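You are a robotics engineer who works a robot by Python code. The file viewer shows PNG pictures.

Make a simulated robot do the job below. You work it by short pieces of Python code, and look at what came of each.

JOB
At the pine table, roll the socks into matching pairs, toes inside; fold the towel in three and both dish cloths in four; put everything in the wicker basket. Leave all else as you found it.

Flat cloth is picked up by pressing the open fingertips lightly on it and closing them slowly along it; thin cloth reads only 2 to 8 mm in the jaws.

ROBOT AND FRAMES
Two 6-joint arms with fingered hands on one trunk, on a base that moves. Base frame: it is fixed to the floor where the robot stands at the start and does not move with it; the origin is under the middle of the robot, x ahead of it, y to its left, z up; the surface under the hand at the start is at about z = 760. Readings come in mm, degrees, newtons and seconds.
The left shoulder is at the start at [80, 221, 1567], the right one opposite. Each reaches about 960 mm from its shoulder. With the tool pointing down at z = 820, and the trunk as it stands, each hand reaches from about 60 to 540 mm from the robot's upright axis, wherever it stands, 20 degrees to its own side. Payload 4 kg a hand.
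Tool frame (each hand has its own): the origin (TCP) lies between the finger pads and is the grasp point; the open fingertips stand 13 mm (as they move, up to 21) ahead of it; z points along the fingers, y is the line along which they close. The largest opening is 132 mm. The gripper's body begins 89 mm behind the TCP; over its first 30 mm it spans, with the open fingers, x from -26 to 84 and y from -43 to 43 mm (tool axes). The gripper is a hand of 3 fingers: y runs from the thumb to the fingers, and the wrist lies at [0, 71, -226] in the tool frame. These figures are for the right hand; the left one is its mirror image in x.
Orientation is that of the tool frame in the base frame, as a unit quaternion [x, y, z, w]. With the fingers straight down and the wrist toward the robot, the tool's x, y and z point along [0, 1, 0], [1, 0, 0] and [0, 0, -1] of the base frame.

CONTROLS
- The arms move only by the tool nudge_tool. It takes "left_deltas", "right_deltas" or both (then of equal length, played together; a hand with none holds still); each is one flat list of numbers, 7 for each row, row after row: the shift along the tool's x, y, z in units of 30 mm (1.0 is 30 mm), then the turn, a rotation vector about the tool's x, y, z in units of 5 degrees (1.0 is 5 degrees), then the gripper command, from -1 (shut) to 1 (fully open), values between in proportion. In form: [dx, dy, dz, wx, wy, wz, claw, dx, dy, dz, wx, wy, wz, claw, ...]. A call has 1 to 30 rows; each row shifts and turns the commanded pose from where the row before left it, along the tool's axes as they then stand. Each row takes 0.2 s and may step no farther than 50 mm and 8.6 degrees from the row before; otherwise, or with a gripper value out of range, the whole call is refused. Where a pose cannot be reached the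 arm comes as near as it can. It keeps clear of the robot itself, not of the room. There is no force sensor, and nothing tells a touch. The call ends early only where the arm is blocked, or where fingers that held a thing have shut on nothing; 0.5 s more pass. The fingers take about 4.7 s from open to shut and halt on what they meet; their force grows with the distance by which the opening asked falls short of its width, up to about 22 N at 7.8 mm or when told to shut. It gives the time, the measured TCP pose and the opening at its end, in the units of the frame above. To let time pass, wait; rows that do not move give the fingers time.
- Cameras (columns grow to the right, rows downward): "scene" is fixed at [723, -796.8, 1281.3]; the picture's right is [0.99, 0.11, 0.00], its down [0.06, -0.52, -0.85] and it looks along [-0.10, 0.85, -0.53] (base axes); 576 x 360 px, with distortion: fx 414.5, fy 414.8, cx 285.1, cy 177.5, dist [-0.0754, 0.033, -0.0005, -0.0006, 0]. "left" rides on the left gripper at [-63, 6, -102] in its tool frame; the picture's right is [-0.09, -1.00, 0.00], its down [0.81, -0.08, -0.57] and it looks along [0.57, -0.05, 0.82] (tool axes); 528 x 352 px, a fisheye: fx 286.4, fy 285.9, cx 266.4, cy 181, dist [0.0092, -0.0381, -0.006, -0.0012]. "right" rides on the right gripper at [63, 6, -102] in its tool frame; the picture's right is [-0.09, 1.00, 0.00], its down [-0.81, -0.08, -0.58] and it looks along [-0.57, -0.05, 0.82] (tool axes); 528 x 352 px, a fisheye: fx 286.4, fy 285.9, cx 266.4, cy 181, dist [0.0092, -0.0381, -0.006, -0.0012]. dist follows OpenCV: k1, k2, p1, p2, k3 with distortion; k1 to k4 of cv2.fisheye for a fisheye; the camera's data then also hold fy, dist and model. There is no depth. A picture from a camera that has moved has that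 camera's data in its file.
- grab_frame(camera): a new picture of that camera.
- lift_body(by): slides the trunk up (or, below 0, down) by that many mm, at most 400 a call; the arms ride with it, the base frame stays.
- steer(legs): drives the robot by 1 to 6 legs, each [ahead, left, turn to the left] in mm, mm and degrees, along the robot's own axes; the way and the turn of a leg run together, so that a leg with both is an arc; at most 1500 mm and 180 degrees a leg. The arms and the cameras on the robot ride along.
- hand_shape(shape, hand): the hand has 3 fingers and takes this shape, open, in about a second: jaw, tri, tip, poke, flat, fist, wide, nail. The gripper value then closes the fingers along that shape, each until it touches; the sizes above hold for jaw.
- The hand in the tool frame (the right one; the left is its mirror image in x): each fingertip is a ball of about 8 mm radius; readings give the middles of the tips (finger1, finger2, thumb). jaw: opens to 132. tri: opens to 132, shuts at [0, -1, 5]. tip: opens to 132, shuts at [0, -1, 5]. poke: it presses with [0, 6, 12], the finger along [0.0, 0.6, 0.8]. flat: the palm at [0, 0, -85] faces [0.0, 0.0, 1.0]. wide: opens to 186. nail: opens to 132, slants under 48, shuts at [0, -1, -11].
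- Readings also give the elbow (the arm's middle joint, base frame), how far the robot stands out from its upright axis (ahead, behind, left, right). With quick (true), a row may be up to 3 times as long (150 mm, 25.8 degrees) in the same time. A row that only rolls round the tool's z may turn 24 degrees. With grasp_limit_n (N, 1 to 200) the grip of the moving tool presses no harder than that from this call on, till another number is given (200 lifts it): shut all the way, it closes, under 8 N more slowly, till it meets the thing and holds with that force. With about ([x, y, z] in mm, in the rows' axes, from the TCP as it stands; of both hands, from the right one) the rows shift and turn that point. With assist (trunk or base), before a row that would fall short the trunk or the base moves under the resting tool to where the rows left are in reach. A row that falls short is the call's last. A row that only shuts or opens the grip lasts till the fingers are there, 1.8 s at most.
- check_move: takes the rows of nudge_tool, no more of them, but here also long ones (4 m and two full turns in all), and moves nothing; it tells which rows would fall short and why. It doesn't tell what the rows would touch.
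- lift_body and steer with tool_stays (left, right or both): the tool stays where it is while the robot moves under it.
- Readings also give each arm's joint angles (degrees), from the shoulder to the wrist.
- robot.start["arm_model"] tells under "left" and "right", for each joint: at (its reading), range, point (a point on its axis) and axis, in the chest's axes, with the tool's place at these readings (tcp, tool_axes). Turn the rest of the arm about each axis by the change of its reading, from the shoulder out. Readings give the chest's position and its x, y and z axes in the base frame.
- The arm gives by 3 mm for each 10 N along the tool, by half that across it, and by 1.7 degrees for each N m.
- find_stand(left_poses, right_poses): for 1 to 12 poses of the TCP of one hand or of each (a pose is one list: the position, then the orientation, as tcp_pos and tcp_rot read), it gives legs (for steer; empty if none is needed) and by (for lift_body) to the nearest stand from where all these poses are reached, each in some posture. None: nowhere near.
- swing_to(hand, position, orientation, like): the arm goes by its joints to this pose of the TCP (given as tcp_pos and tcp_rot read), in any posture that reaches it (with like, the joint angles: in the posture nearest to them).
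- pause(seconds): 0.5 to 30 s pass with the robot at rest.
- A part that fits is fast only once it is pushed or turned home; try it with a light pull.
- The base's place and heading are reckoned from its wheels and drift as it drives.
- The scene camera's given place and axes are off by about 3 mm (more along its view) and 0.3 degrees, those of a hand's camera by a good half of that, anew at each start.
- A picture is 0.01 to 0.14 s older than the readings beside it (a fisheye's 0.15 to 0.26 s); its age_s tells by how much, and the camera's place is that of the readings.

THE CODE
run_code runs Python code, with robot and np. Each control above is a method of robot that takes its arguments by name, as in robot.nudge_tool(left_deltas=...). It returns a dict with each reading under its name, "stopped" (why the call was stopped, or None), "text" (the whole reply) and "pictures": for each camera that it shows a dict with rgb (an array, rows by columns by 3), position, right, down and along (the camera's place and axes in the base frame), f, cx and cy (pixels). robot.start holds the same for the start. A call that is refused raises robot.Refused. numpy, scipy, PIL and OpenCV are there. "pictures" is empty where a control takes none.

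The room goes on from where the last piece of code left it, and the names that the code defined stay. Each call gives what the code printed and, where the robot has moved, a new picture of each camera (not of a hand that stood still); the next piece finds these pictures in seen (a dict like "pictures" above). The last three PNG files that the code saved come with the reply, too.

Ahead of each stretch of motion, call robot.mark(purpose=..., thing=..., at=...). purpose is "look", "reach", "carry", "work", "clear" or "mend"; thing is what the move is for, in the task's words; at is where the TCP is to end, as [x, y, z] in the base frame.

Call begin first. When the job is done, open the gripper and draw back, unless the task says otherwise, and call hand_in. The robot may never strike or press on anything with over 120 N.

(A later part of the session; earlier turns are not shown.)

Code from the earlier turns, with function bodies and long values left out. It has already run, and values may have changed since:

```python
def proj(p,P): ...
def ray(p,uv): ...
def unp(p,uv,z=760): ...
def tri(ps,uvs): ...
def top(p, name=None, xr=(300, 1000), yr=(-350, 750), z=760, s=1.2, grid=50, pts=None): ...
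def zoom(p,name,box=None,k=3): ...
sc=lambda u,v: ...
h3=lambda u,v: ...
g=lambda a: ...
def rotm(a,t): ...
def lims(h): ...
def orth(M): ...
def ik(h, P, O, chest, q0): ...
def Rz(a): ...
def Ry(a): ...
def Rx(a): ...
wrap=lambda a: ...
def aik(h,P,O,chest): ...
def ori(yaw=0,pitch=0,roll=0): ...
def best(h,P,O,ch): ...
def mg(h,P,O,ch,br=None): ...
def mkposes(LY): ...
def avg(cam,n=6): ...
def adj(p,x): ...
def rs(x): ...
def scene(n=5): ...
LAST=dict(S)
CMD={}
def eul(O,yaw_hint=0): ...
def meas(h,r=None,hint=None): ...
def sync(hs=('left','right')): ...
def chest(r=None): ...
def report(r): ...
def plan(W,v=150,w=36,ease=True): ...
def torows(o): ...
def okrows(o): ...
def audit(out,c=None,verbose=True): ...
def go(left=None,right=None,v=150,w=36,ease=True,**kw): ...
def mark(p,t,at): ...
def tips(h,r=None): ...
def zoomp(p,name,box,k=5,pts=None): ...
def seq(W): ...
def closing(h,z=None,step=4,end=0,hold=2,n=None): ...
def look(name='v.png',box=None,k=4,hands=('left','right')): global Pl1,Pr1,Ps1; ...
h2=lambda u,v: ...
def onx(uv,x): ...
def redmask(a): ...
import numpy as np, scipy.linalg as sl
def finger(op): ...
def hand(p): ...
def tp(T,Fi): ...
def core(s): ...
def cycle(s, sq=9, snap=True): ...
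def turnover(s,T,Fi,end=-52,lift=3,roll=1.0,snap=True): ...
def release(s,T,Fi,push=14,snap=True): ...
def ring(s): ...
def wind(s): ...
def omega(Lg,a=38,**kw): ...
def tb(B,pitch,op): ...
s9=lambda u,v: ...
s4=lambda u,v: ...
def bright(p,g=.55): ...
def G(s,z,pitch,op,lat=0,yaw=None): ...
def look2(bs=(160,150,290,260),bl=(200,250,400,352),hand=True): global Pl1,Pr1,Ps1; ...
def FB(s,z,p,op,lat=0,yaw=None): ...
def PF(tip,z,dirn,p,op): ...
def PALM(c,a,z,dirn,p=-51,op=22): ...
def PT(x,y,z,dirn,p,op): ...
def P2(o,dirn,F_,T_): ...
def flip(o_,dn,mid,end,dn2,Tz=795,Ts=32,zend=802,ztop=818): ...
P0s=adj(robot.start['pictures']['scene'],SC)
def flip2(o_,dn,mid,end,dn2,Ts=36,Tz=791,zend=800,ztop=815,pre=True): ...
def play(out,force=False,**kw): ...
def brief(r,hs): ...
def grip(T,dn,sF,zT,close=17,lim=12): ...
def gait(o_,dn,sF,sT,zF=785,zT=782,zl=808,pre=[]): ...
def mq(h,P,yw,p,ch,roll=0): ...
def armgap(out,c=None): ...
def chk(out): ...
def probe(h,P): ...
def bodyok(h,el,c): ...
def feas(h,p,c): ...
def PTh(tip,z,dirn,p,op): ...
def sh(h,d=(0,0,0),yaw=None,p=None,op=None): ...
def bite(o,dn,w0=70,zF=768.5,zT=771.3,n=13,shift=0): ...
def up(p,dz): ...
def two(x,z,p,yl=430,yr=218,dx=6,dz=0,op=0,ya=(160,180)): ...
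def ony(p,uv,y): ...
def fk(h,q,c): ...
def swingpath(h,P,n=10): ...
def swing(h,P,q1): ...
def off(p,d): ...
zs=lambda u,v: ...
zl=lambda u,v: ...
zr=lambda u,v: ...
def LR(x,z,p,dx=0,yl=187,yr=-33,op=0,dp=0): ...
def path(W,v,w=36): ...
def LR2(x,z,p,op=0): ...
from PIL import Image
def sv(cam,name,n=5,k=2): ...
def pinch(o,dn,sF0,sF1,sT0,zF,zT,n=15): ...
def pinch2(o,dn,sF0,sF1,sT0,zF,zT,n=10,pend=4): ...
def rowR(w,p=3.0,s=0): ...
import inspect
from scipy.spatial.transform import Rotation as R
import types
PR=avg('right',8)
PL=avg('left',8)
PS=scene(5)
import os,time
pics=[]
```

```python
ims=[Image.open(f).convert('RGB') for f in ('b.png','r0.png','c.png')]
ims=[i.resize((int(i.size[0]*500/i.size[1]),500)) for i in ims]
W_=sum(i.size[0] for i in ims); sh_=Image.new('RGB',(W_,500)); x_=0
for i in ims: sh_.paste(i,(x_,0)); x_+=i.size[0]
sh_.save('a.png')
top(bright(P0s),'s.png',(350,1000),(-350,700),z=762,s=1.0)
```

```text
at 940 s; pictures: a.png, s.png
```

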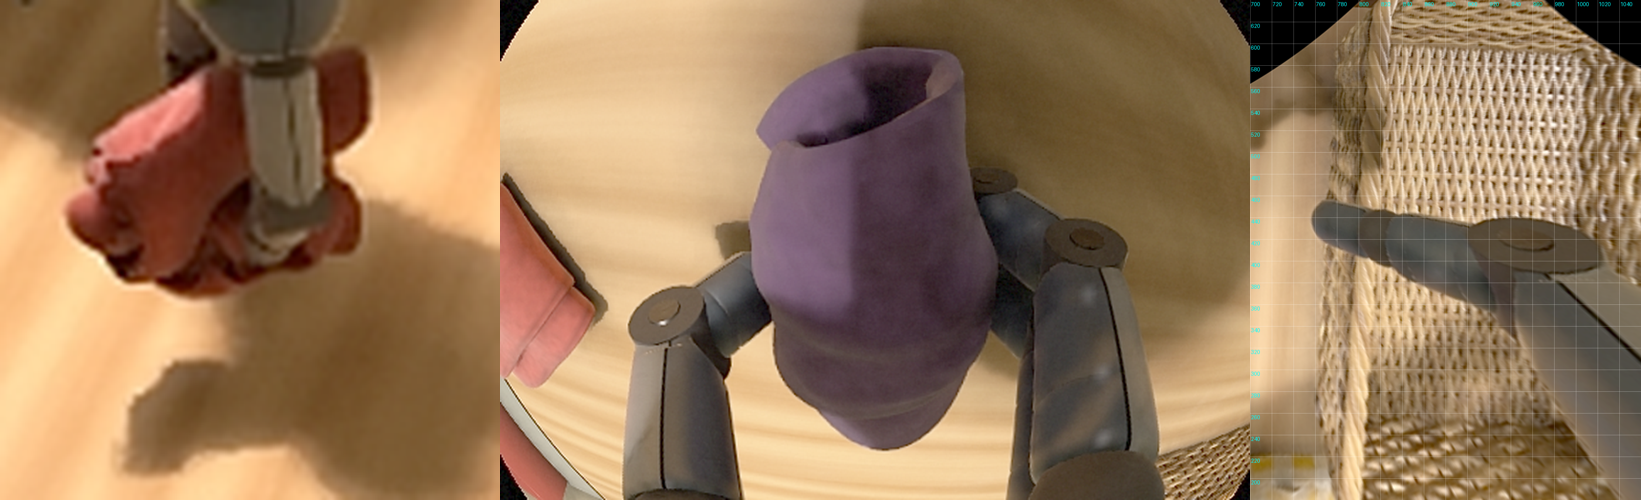

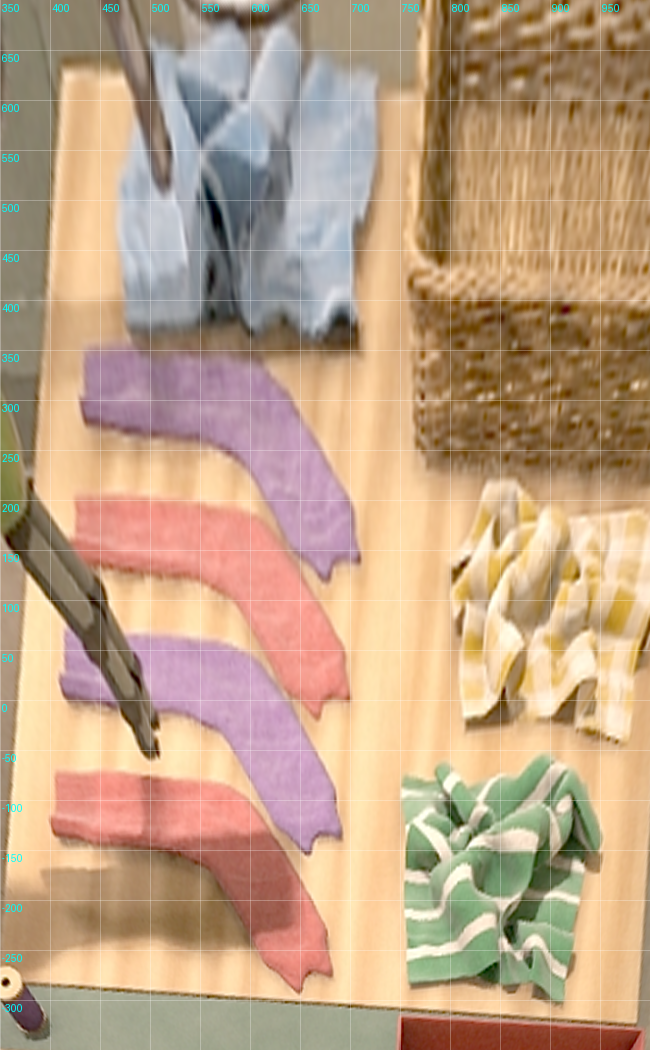

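```python
print('rim top',tri([PR,PS],[(262,51),(380.3,113.4)]))
print('hump',tri([PR,PS],[(172,80),(400.8,113.5)]))
print('near bulge',tri([PR,PL],[(334.5,88),(130+92/6-.5,190+505/6-.5)]))
print('heel',tri([PR,PS],[(282,125),(377,106.5)]))
print(tips('right'))
print(LAST['right_fingertips'])
zoomp(bright(PS),'s.png',(350,80,420,130),12,pts=[(868,310,840),(868,310,850),(868,360,850),(830,340,825),(945,325,820)])
zoomp(bright(PL),'l.png',(130,190,300,320),6,pts=[(868,310,840),(868,340,850),(868,360,850),(830,340,825),(945,325,820),(850,340,840)])
```

```text
rim top (array([876.6, 306.4, 832.9]), [array([3.1, 0.1]), array([0.7, 0.1])])
hump (array([937.5, 317.5, 832.6]), [array([ 6.3, -1.3]), array([ 1.6, -0.4])])
near bulge (array([828.7, 332.3, 838.2]), [array([ 5.7, -2. ]), array([2.7, 0.7])])
heel (array([869.8, 361.4, 831.6]), [array([-0.3, -0. ]), array([-0.1,  0. ])])
[[813.2 326.4 915.7]
 [812.9 350.7 915.3]
 [946.6 338.4 916.3]]
[[12.2, 66.4, 4.5], [-12.1, 66.7, 5.0], [0.2, -67.0, 3.8]]
at 940 s; pictures: s.png, l.png
```

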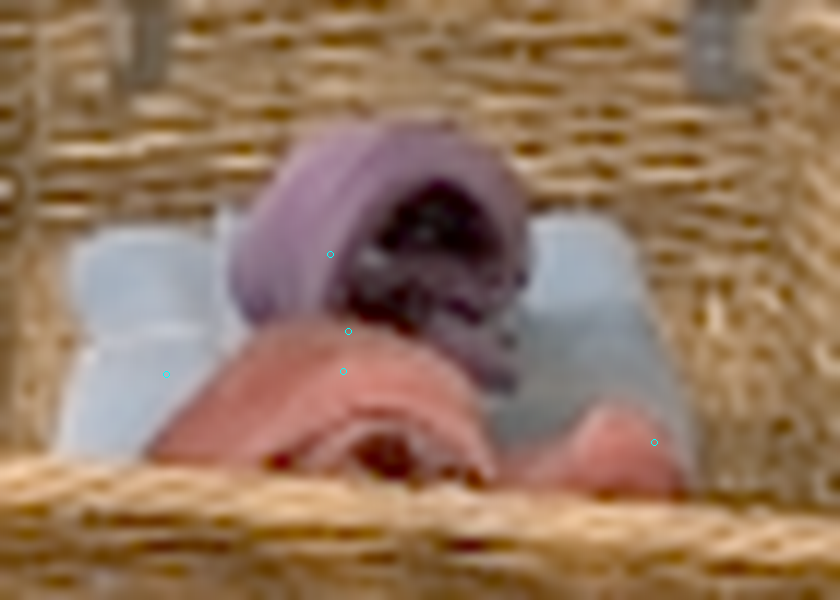

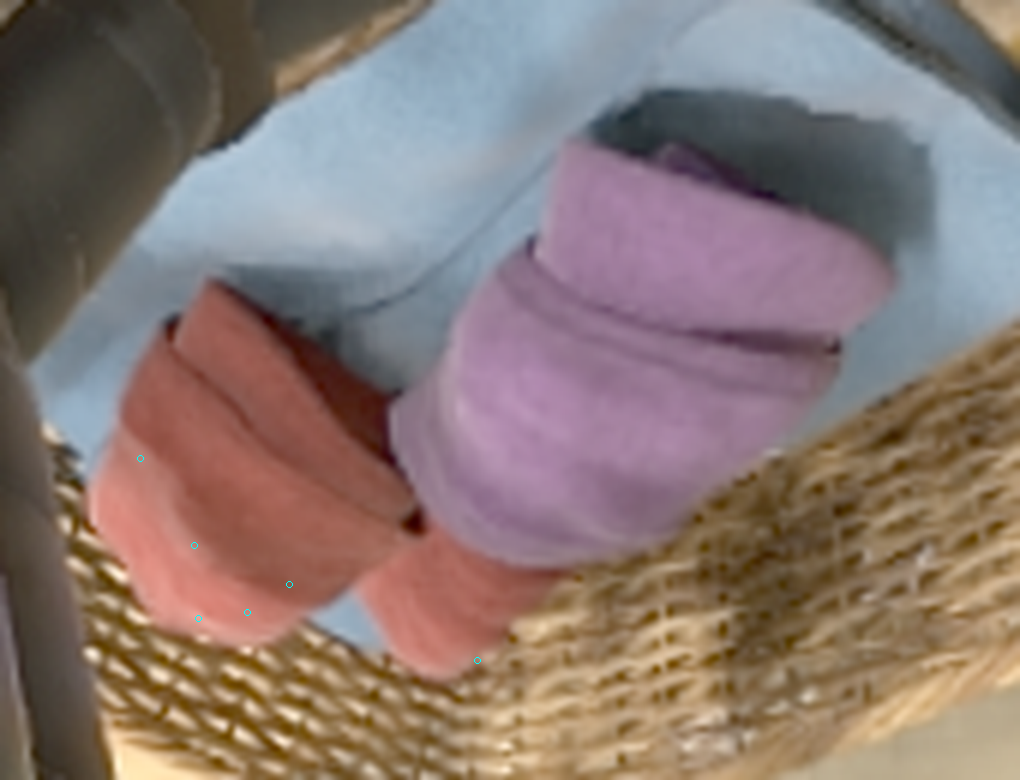

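```python
y0=338
W=[PF((838,y0),862,0,-22,52),PF((840,y0),830,0,-25,42),PF((862,y0),833,0,-25,40),PF((900,y0),836,0,-25,40)]
print(np.round(W))
o=plan({'right':W},[110,60,40,40])
m=audit(o); print('gap',armgap(o))
if m>3:
    mark('work','red socks',tuple(float(v) for v in W[-1][:3]))
    r=play(o)
    print(tips('right'))
    S=scene(3)
    zoomp(bright(S),'a.png',(320,50,450,160),7)
    sv('right','r.png',3)
    zoomp(bright(avg('left',4)),'l.png',(110,190,300,340),5)
```

```text
[[868. 338. 879. 180. -22.   0.  52.]
 [864. 338. 847. 180. -25.   0.  42.]
 [885. 338. 849. 180. -25.   0.  40.]
 [923. 338. 852. 180. -25.   0.  40.]]
right rows 24 min margin 32.5 at 0 max joint step 5.8 end q [-38.  20.  56. -68. -38. -99.]
gap 264
right rows 24 min margin 32.5 at 0 max joint step 5.8 end q [-38.  20.  56. -68. -38. -99.]
t 945.5 right [923.7 338.2 852.2 179.9 -24.9  -0.1] err [ 0.4  0.2  0.  -0.1  0.1 -0.1] open 40.3
[[901.3 326.3 836. ]
 [900.2 350.2 836.8]
 [951.5 338.2 860.6]]
at 946 s; pictures: scene, right, a.png, r.png, l.png
```

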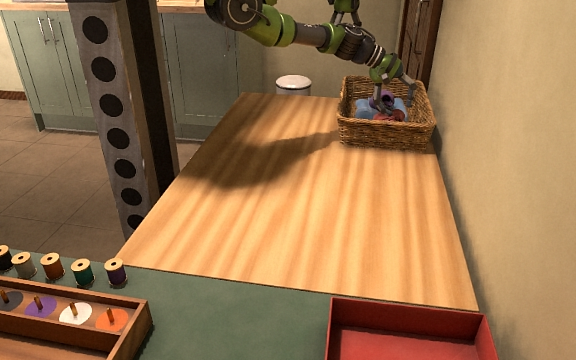

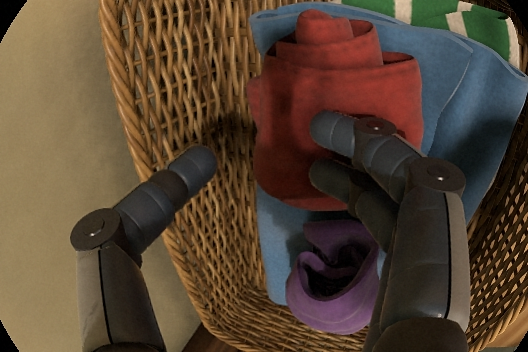

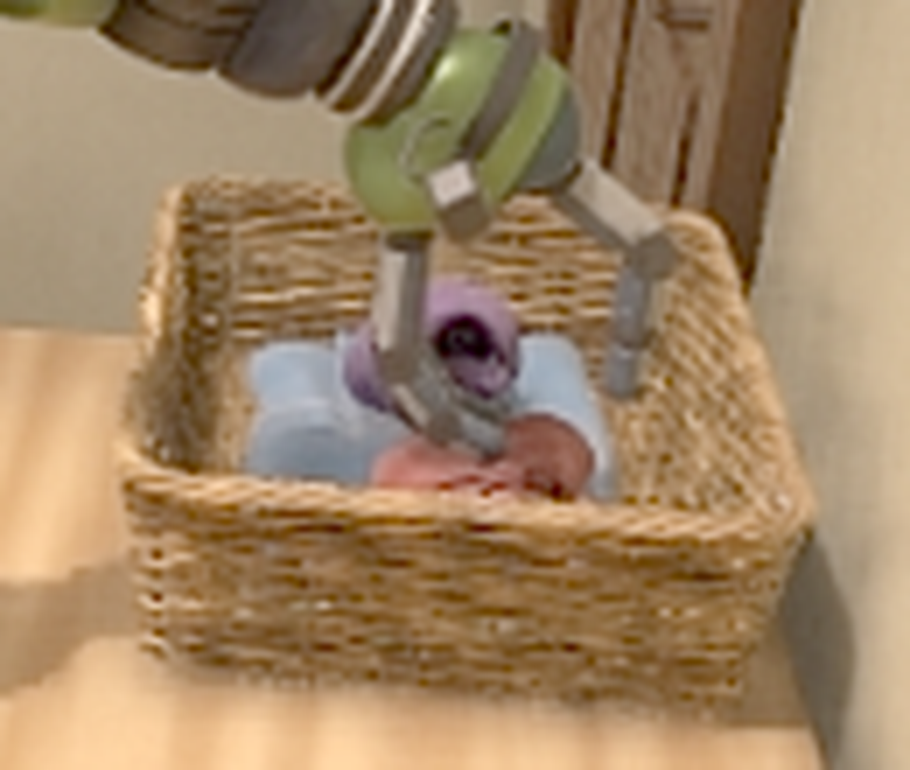

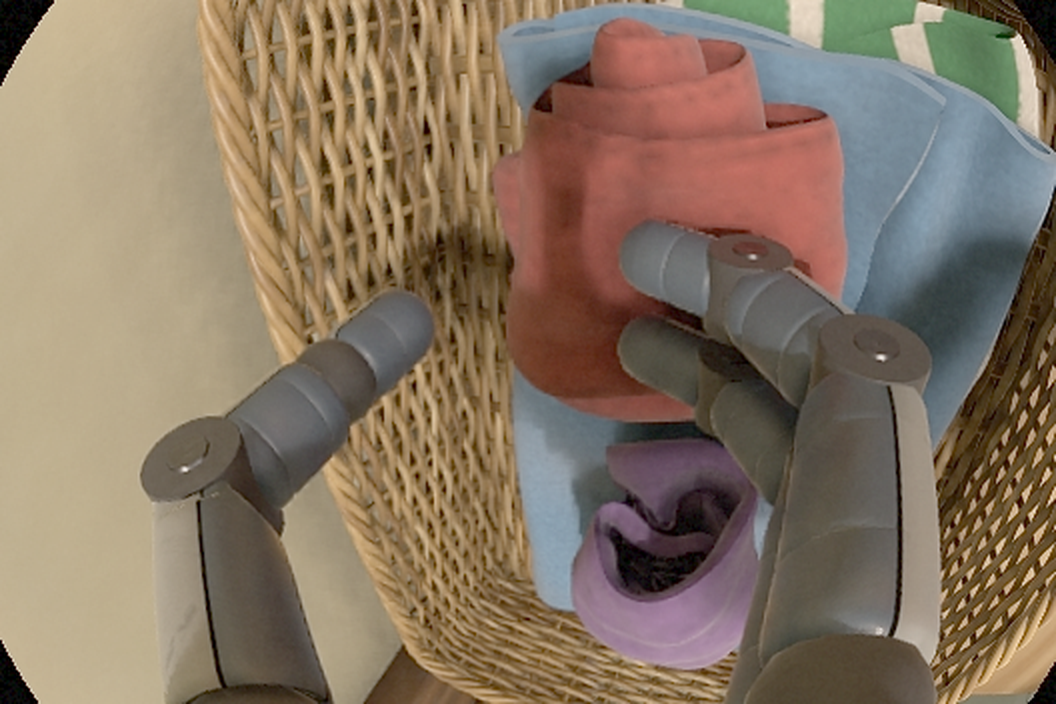

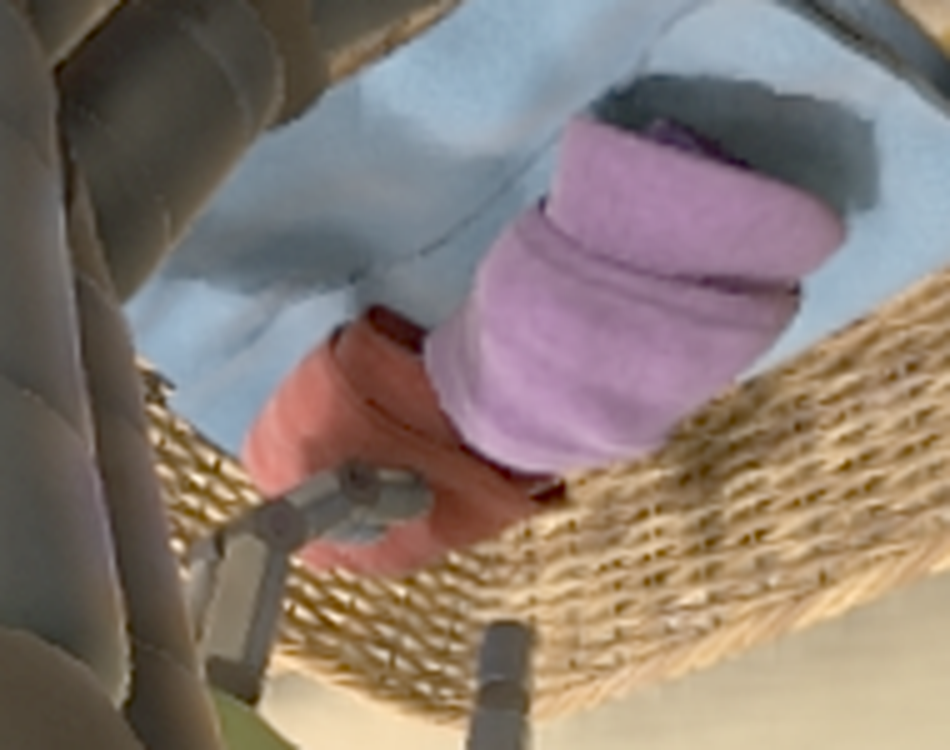

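```python
W=[PF((912,y0),838,0,-25,40),PF((916,y0),852,0,-25,40),PF((905,y0),876,0,-20,44),(870,325,925,180,-8,0,70)]
print(np.round(W))
o=plan({'right':W},[30,25,50,90])
m=audit(o); print('gap',armgap(o))
if m>3:
    mark('clear','red socks',tuple(float(v) for v in W[-1][:3]))
    r=play(o)
    S=scene(3)
    zoomp(bright(S),'a.png',(320,50,450,160),7)
    PR=sv('right','r.png',5)
    top(bright(PR),'t.png',(780,1010),(240,560),z=822,s=3.0,grid=20)
```

```text
[[935. 338. 854. 180. -25.   0.  40.]
 [939. 338. 868. 180. -25.   0.  40.]
 [932. 338. 891. 180. -20.   0.  44.]
 [870. 325. 925. 180.  -8.   0.  70.]]
right rows 14 min margin 36.0 at 14 max joint step 6.7 end q [ -36.   16.   81.  -31.  -59. -136.]
gap 276
right rows 14 min margin 36.0 at 14 max joint step 6.7 end q [ -36.   16.   81.  -31.  -59. -136.]
t 949.3 right [869.4 324.9 925.3 179.7  -7.9  -0.1] err [-0.6 -0.1  0.3 -0.3  0.1 -0.1] open 68.9
at 949 s; pictures: scene, right, a.png, r.png, t.png
```

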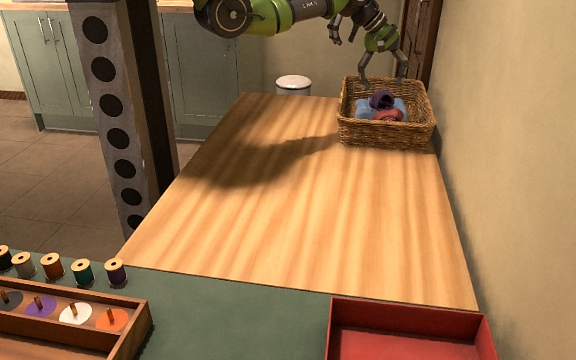

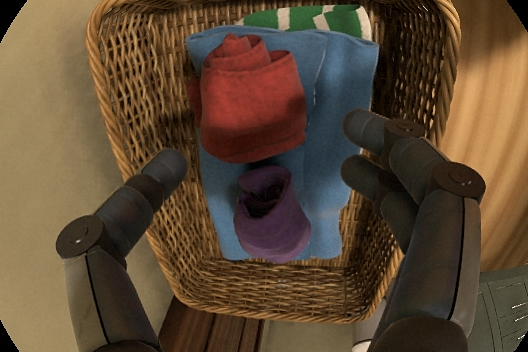

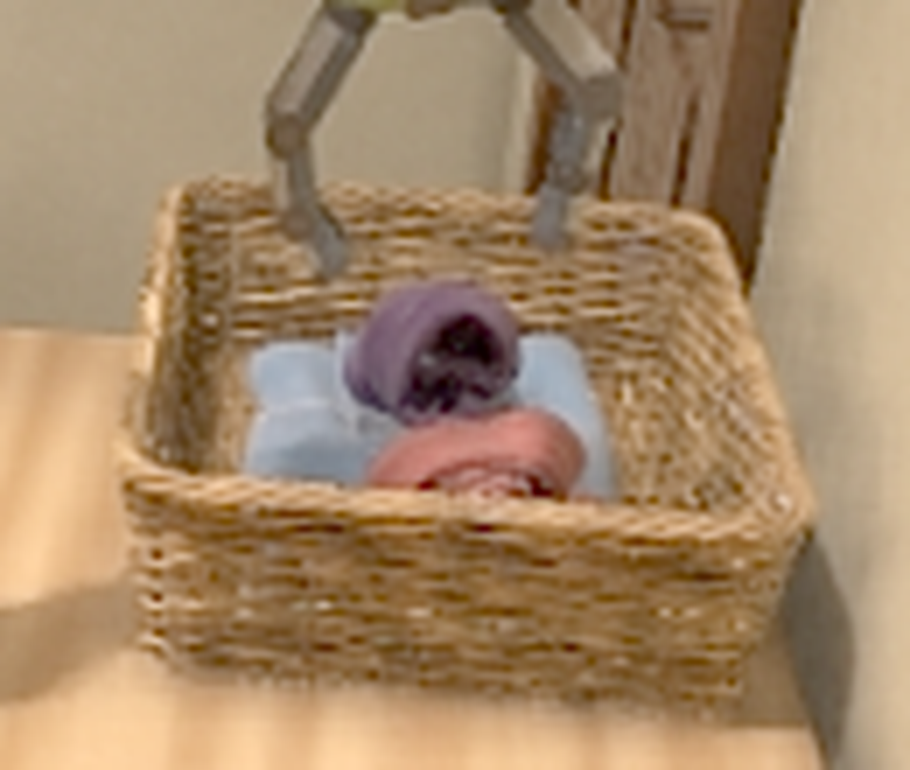

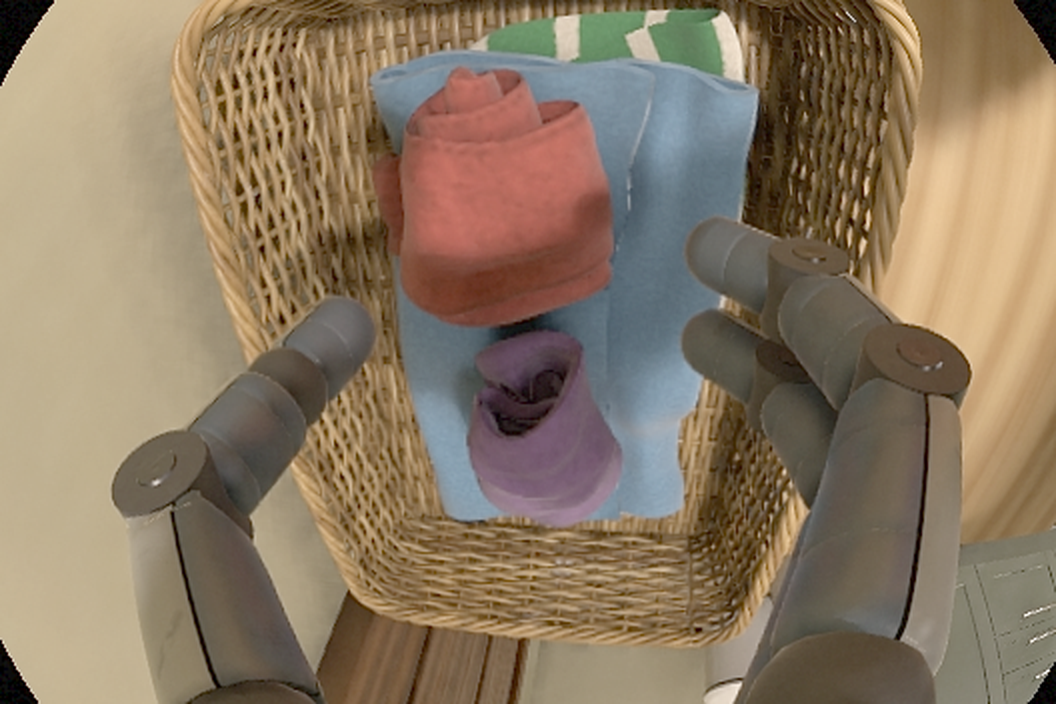

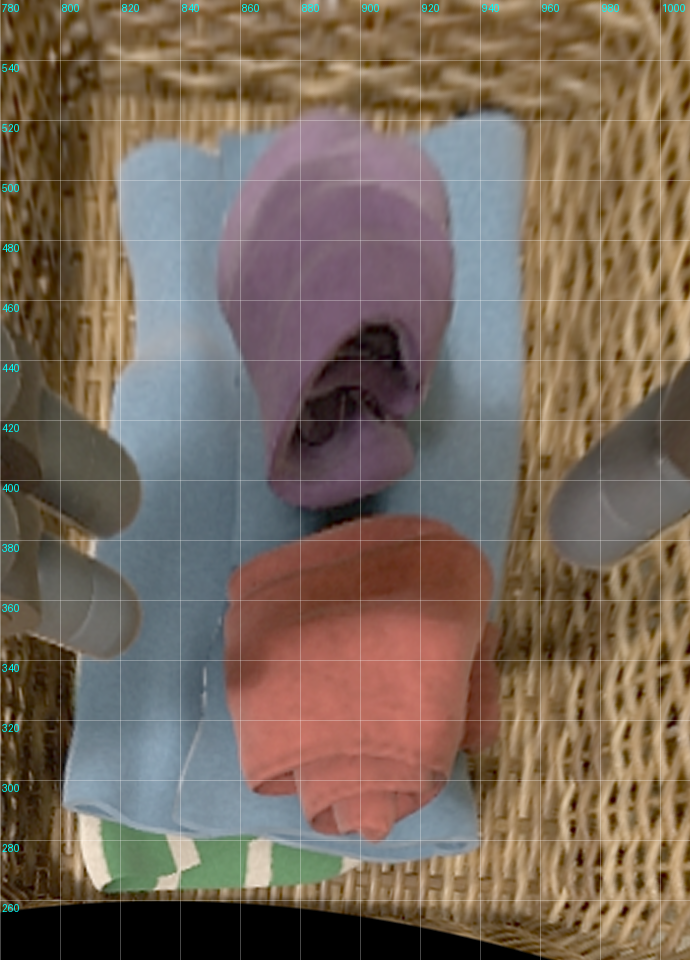

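```python
c=chest()
for p in [(720,190,950,165,-8,0,130),(700,170,950,160,-5,0,130),(740,200,950,170,-8,0,130)]: print(p,feas('right',p,c))
for p in [(690,570,975,-135,0,0,130),(670,580,975,-135,0,0,130),(700,600,975,-140,0,0,130)]: print(p,feas('left',p,c))
o=plan({'right':[(710,180,950,160,-8,0,130)],'left':[(680,590,975,-135,0,0,130)]},120)
chk(o)
```

```text
(720, 190, 950, 165, -8, 0, 130) (30, 80)
(700, 170, 950, 160, -5, 0, 130) (27, 87)
(740, 200, 950, 170, -8, 0, 130) (32, 70)
(690, 570, 975, -135, 0, 0, 130) (20, 35)
(670, 580, 975, -135, 0, 0, 130) (18, 15)
(700, 600, 975, -140, 0, 0, 130) (15, 42)
right rows 19 min margin 29.3 at 19 max joint step 2.6 end q [ -37.  -13.  118.  -40.  -78. -123.]
left rows 19 min margin 12.4 at 0 max joint step 0.9 end q [  13.  -17.  127.  -20.  -75. -150.]
gap 276
every row is in reach
left fingertips at the last pose, as now bent (base frame): [[652.0, 578.0, 971.0], [669.0, 561.0, 971.0], [701.0, 610.0, 972.0]]
right fingertips at the last pose, as now bent (base frame): [[667.0, 183.0, 938.0], [675.0, 206.0, 938.0], [751.0, 165.0, 951.0]]
at 949 s; pictures: scene
```

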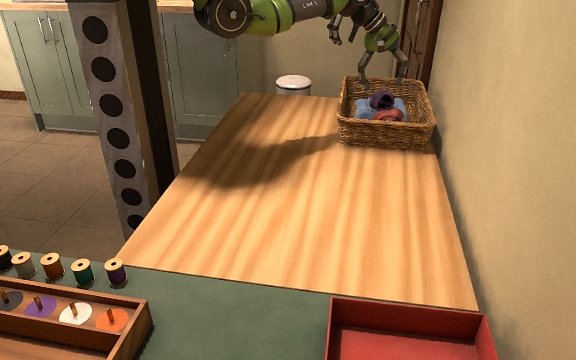

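```python
mark('clear','wicker basket',(710,180,950))
r=play(o)
S=scene(5)
a=np.vstack([np.hstack([P0s['rgb'],S['rgb']])]).astype(np.uint8)
Image.fromarray(a).resize((1728,540),Image.LANCZOS).save('a.png')
sv('right','r.png',5); sv('left','l.png',5)
```

```text
right rows 19 min margin 29.3 at 19 max joint step 2.6 end q [ -37.  -13.  118.  -40.  -78. -123.]
left rows 19 min margin 12.4 at 0 max joint step 0.9 end q [  13.  -17.  127.  -20.  -75. -150.]
t 953.8 right [710.2 179.8 949.5 159.8  -8.1  -0.2] err [ 0.2 -0.2 -0.5 -0.2 -0.1 -0.2] open 128.4
t 953.8 left [ 680.1  589.3  976.4 -135.2    0.1   -0.2] err [ 0.1 -0.7  1.4 -0.2  0.1 -0.2] open 130.0
at 954 s; pictures: scene, right, left, a.png, r.png, l.png
```

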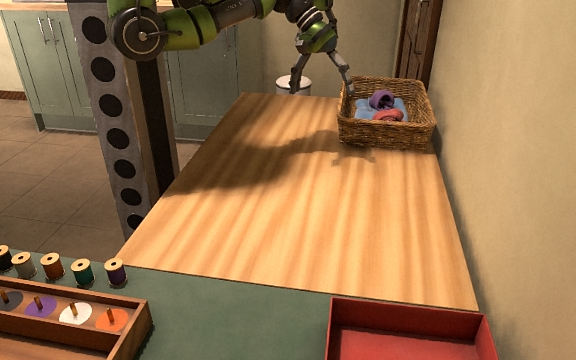

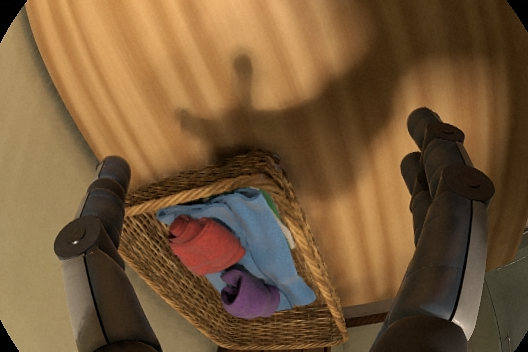

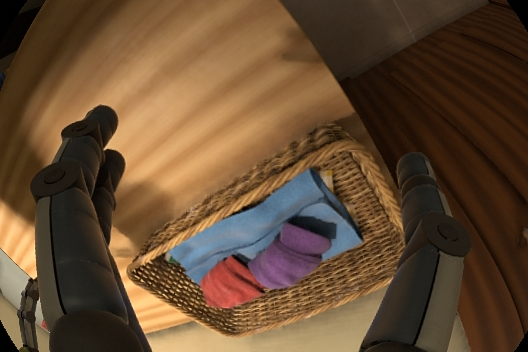

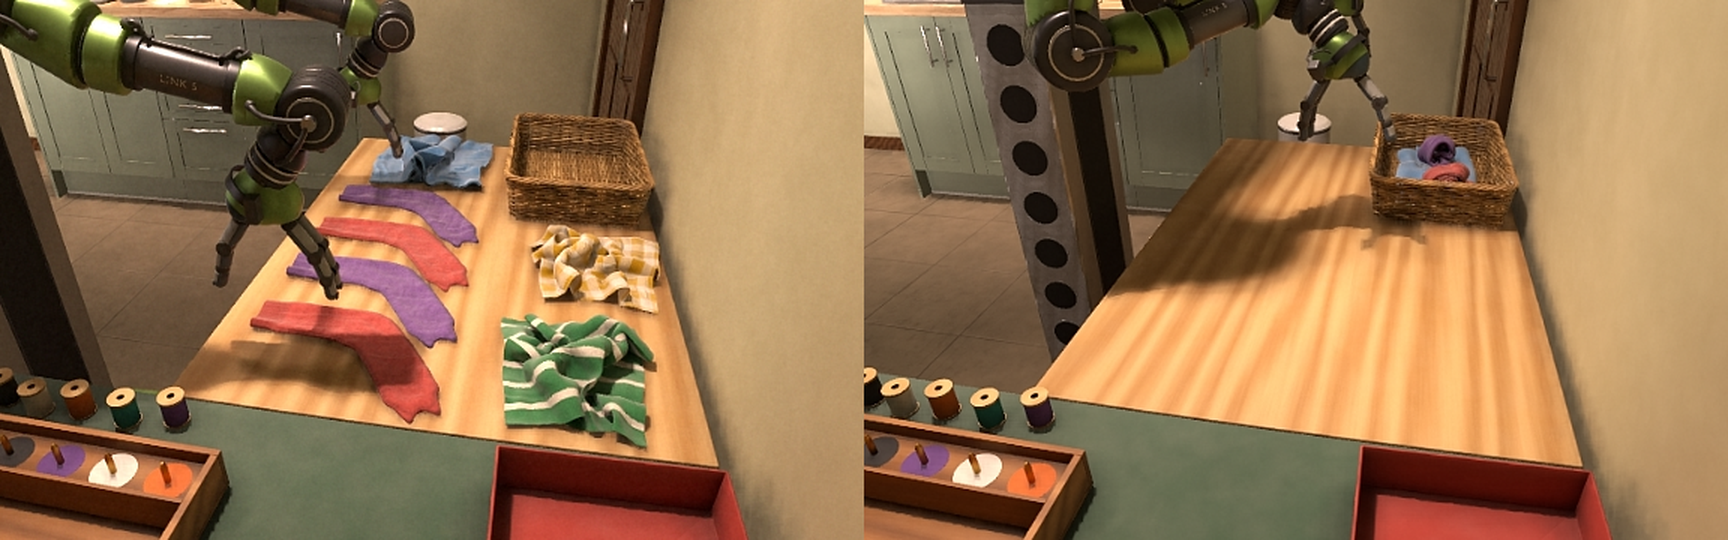

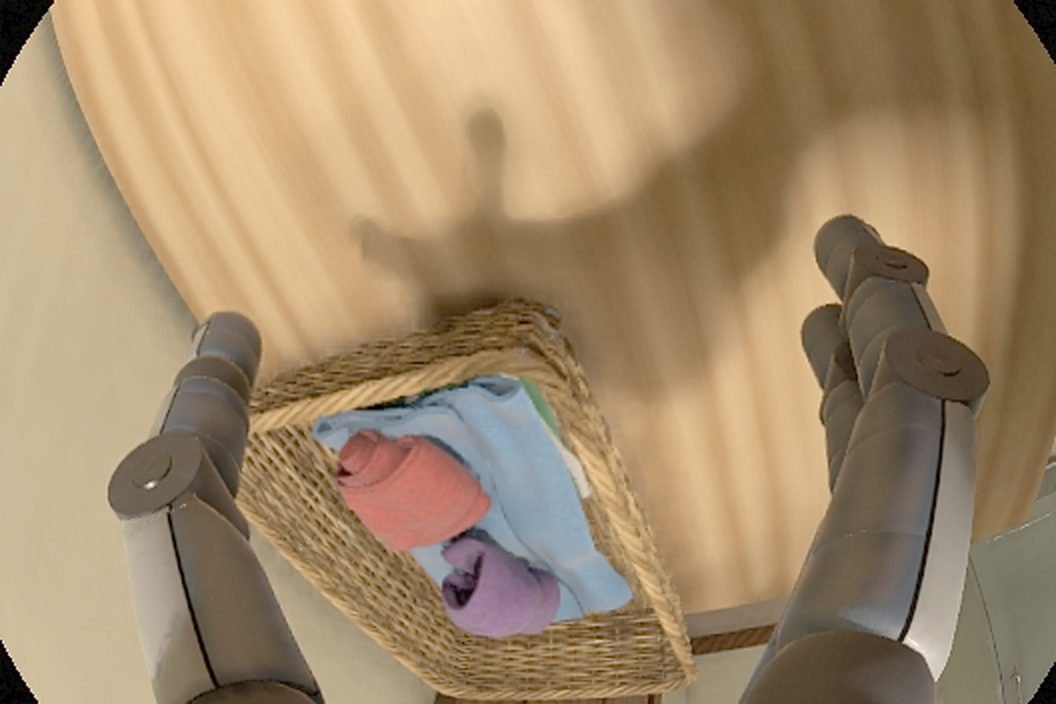

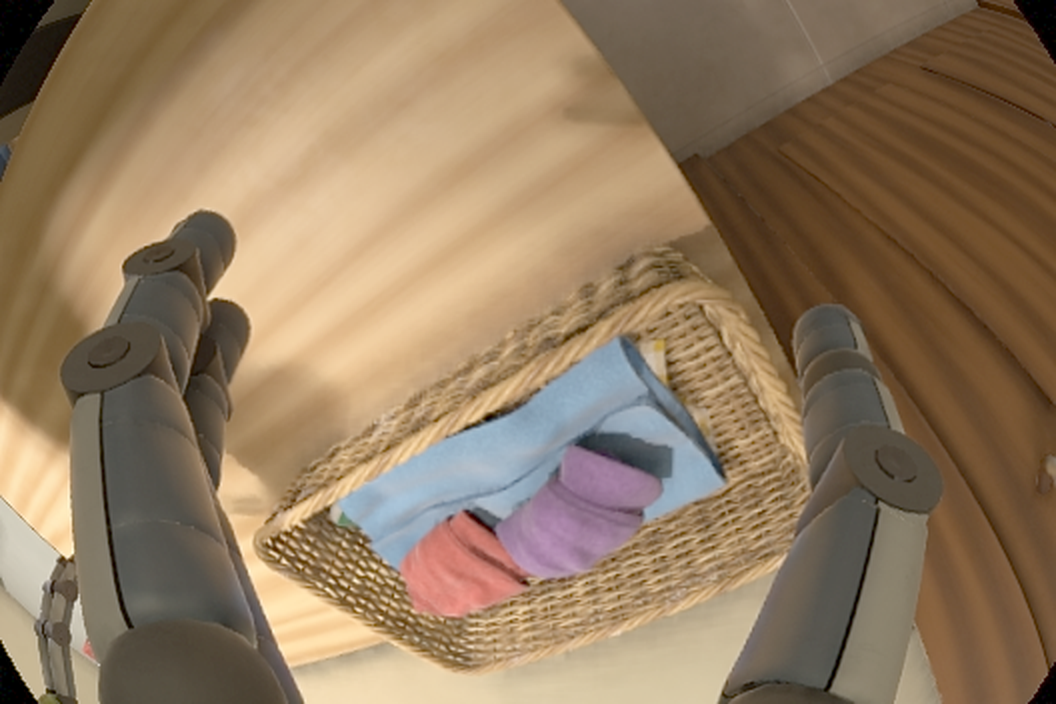

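Request:
hand_in()

```text
Handed in.
```

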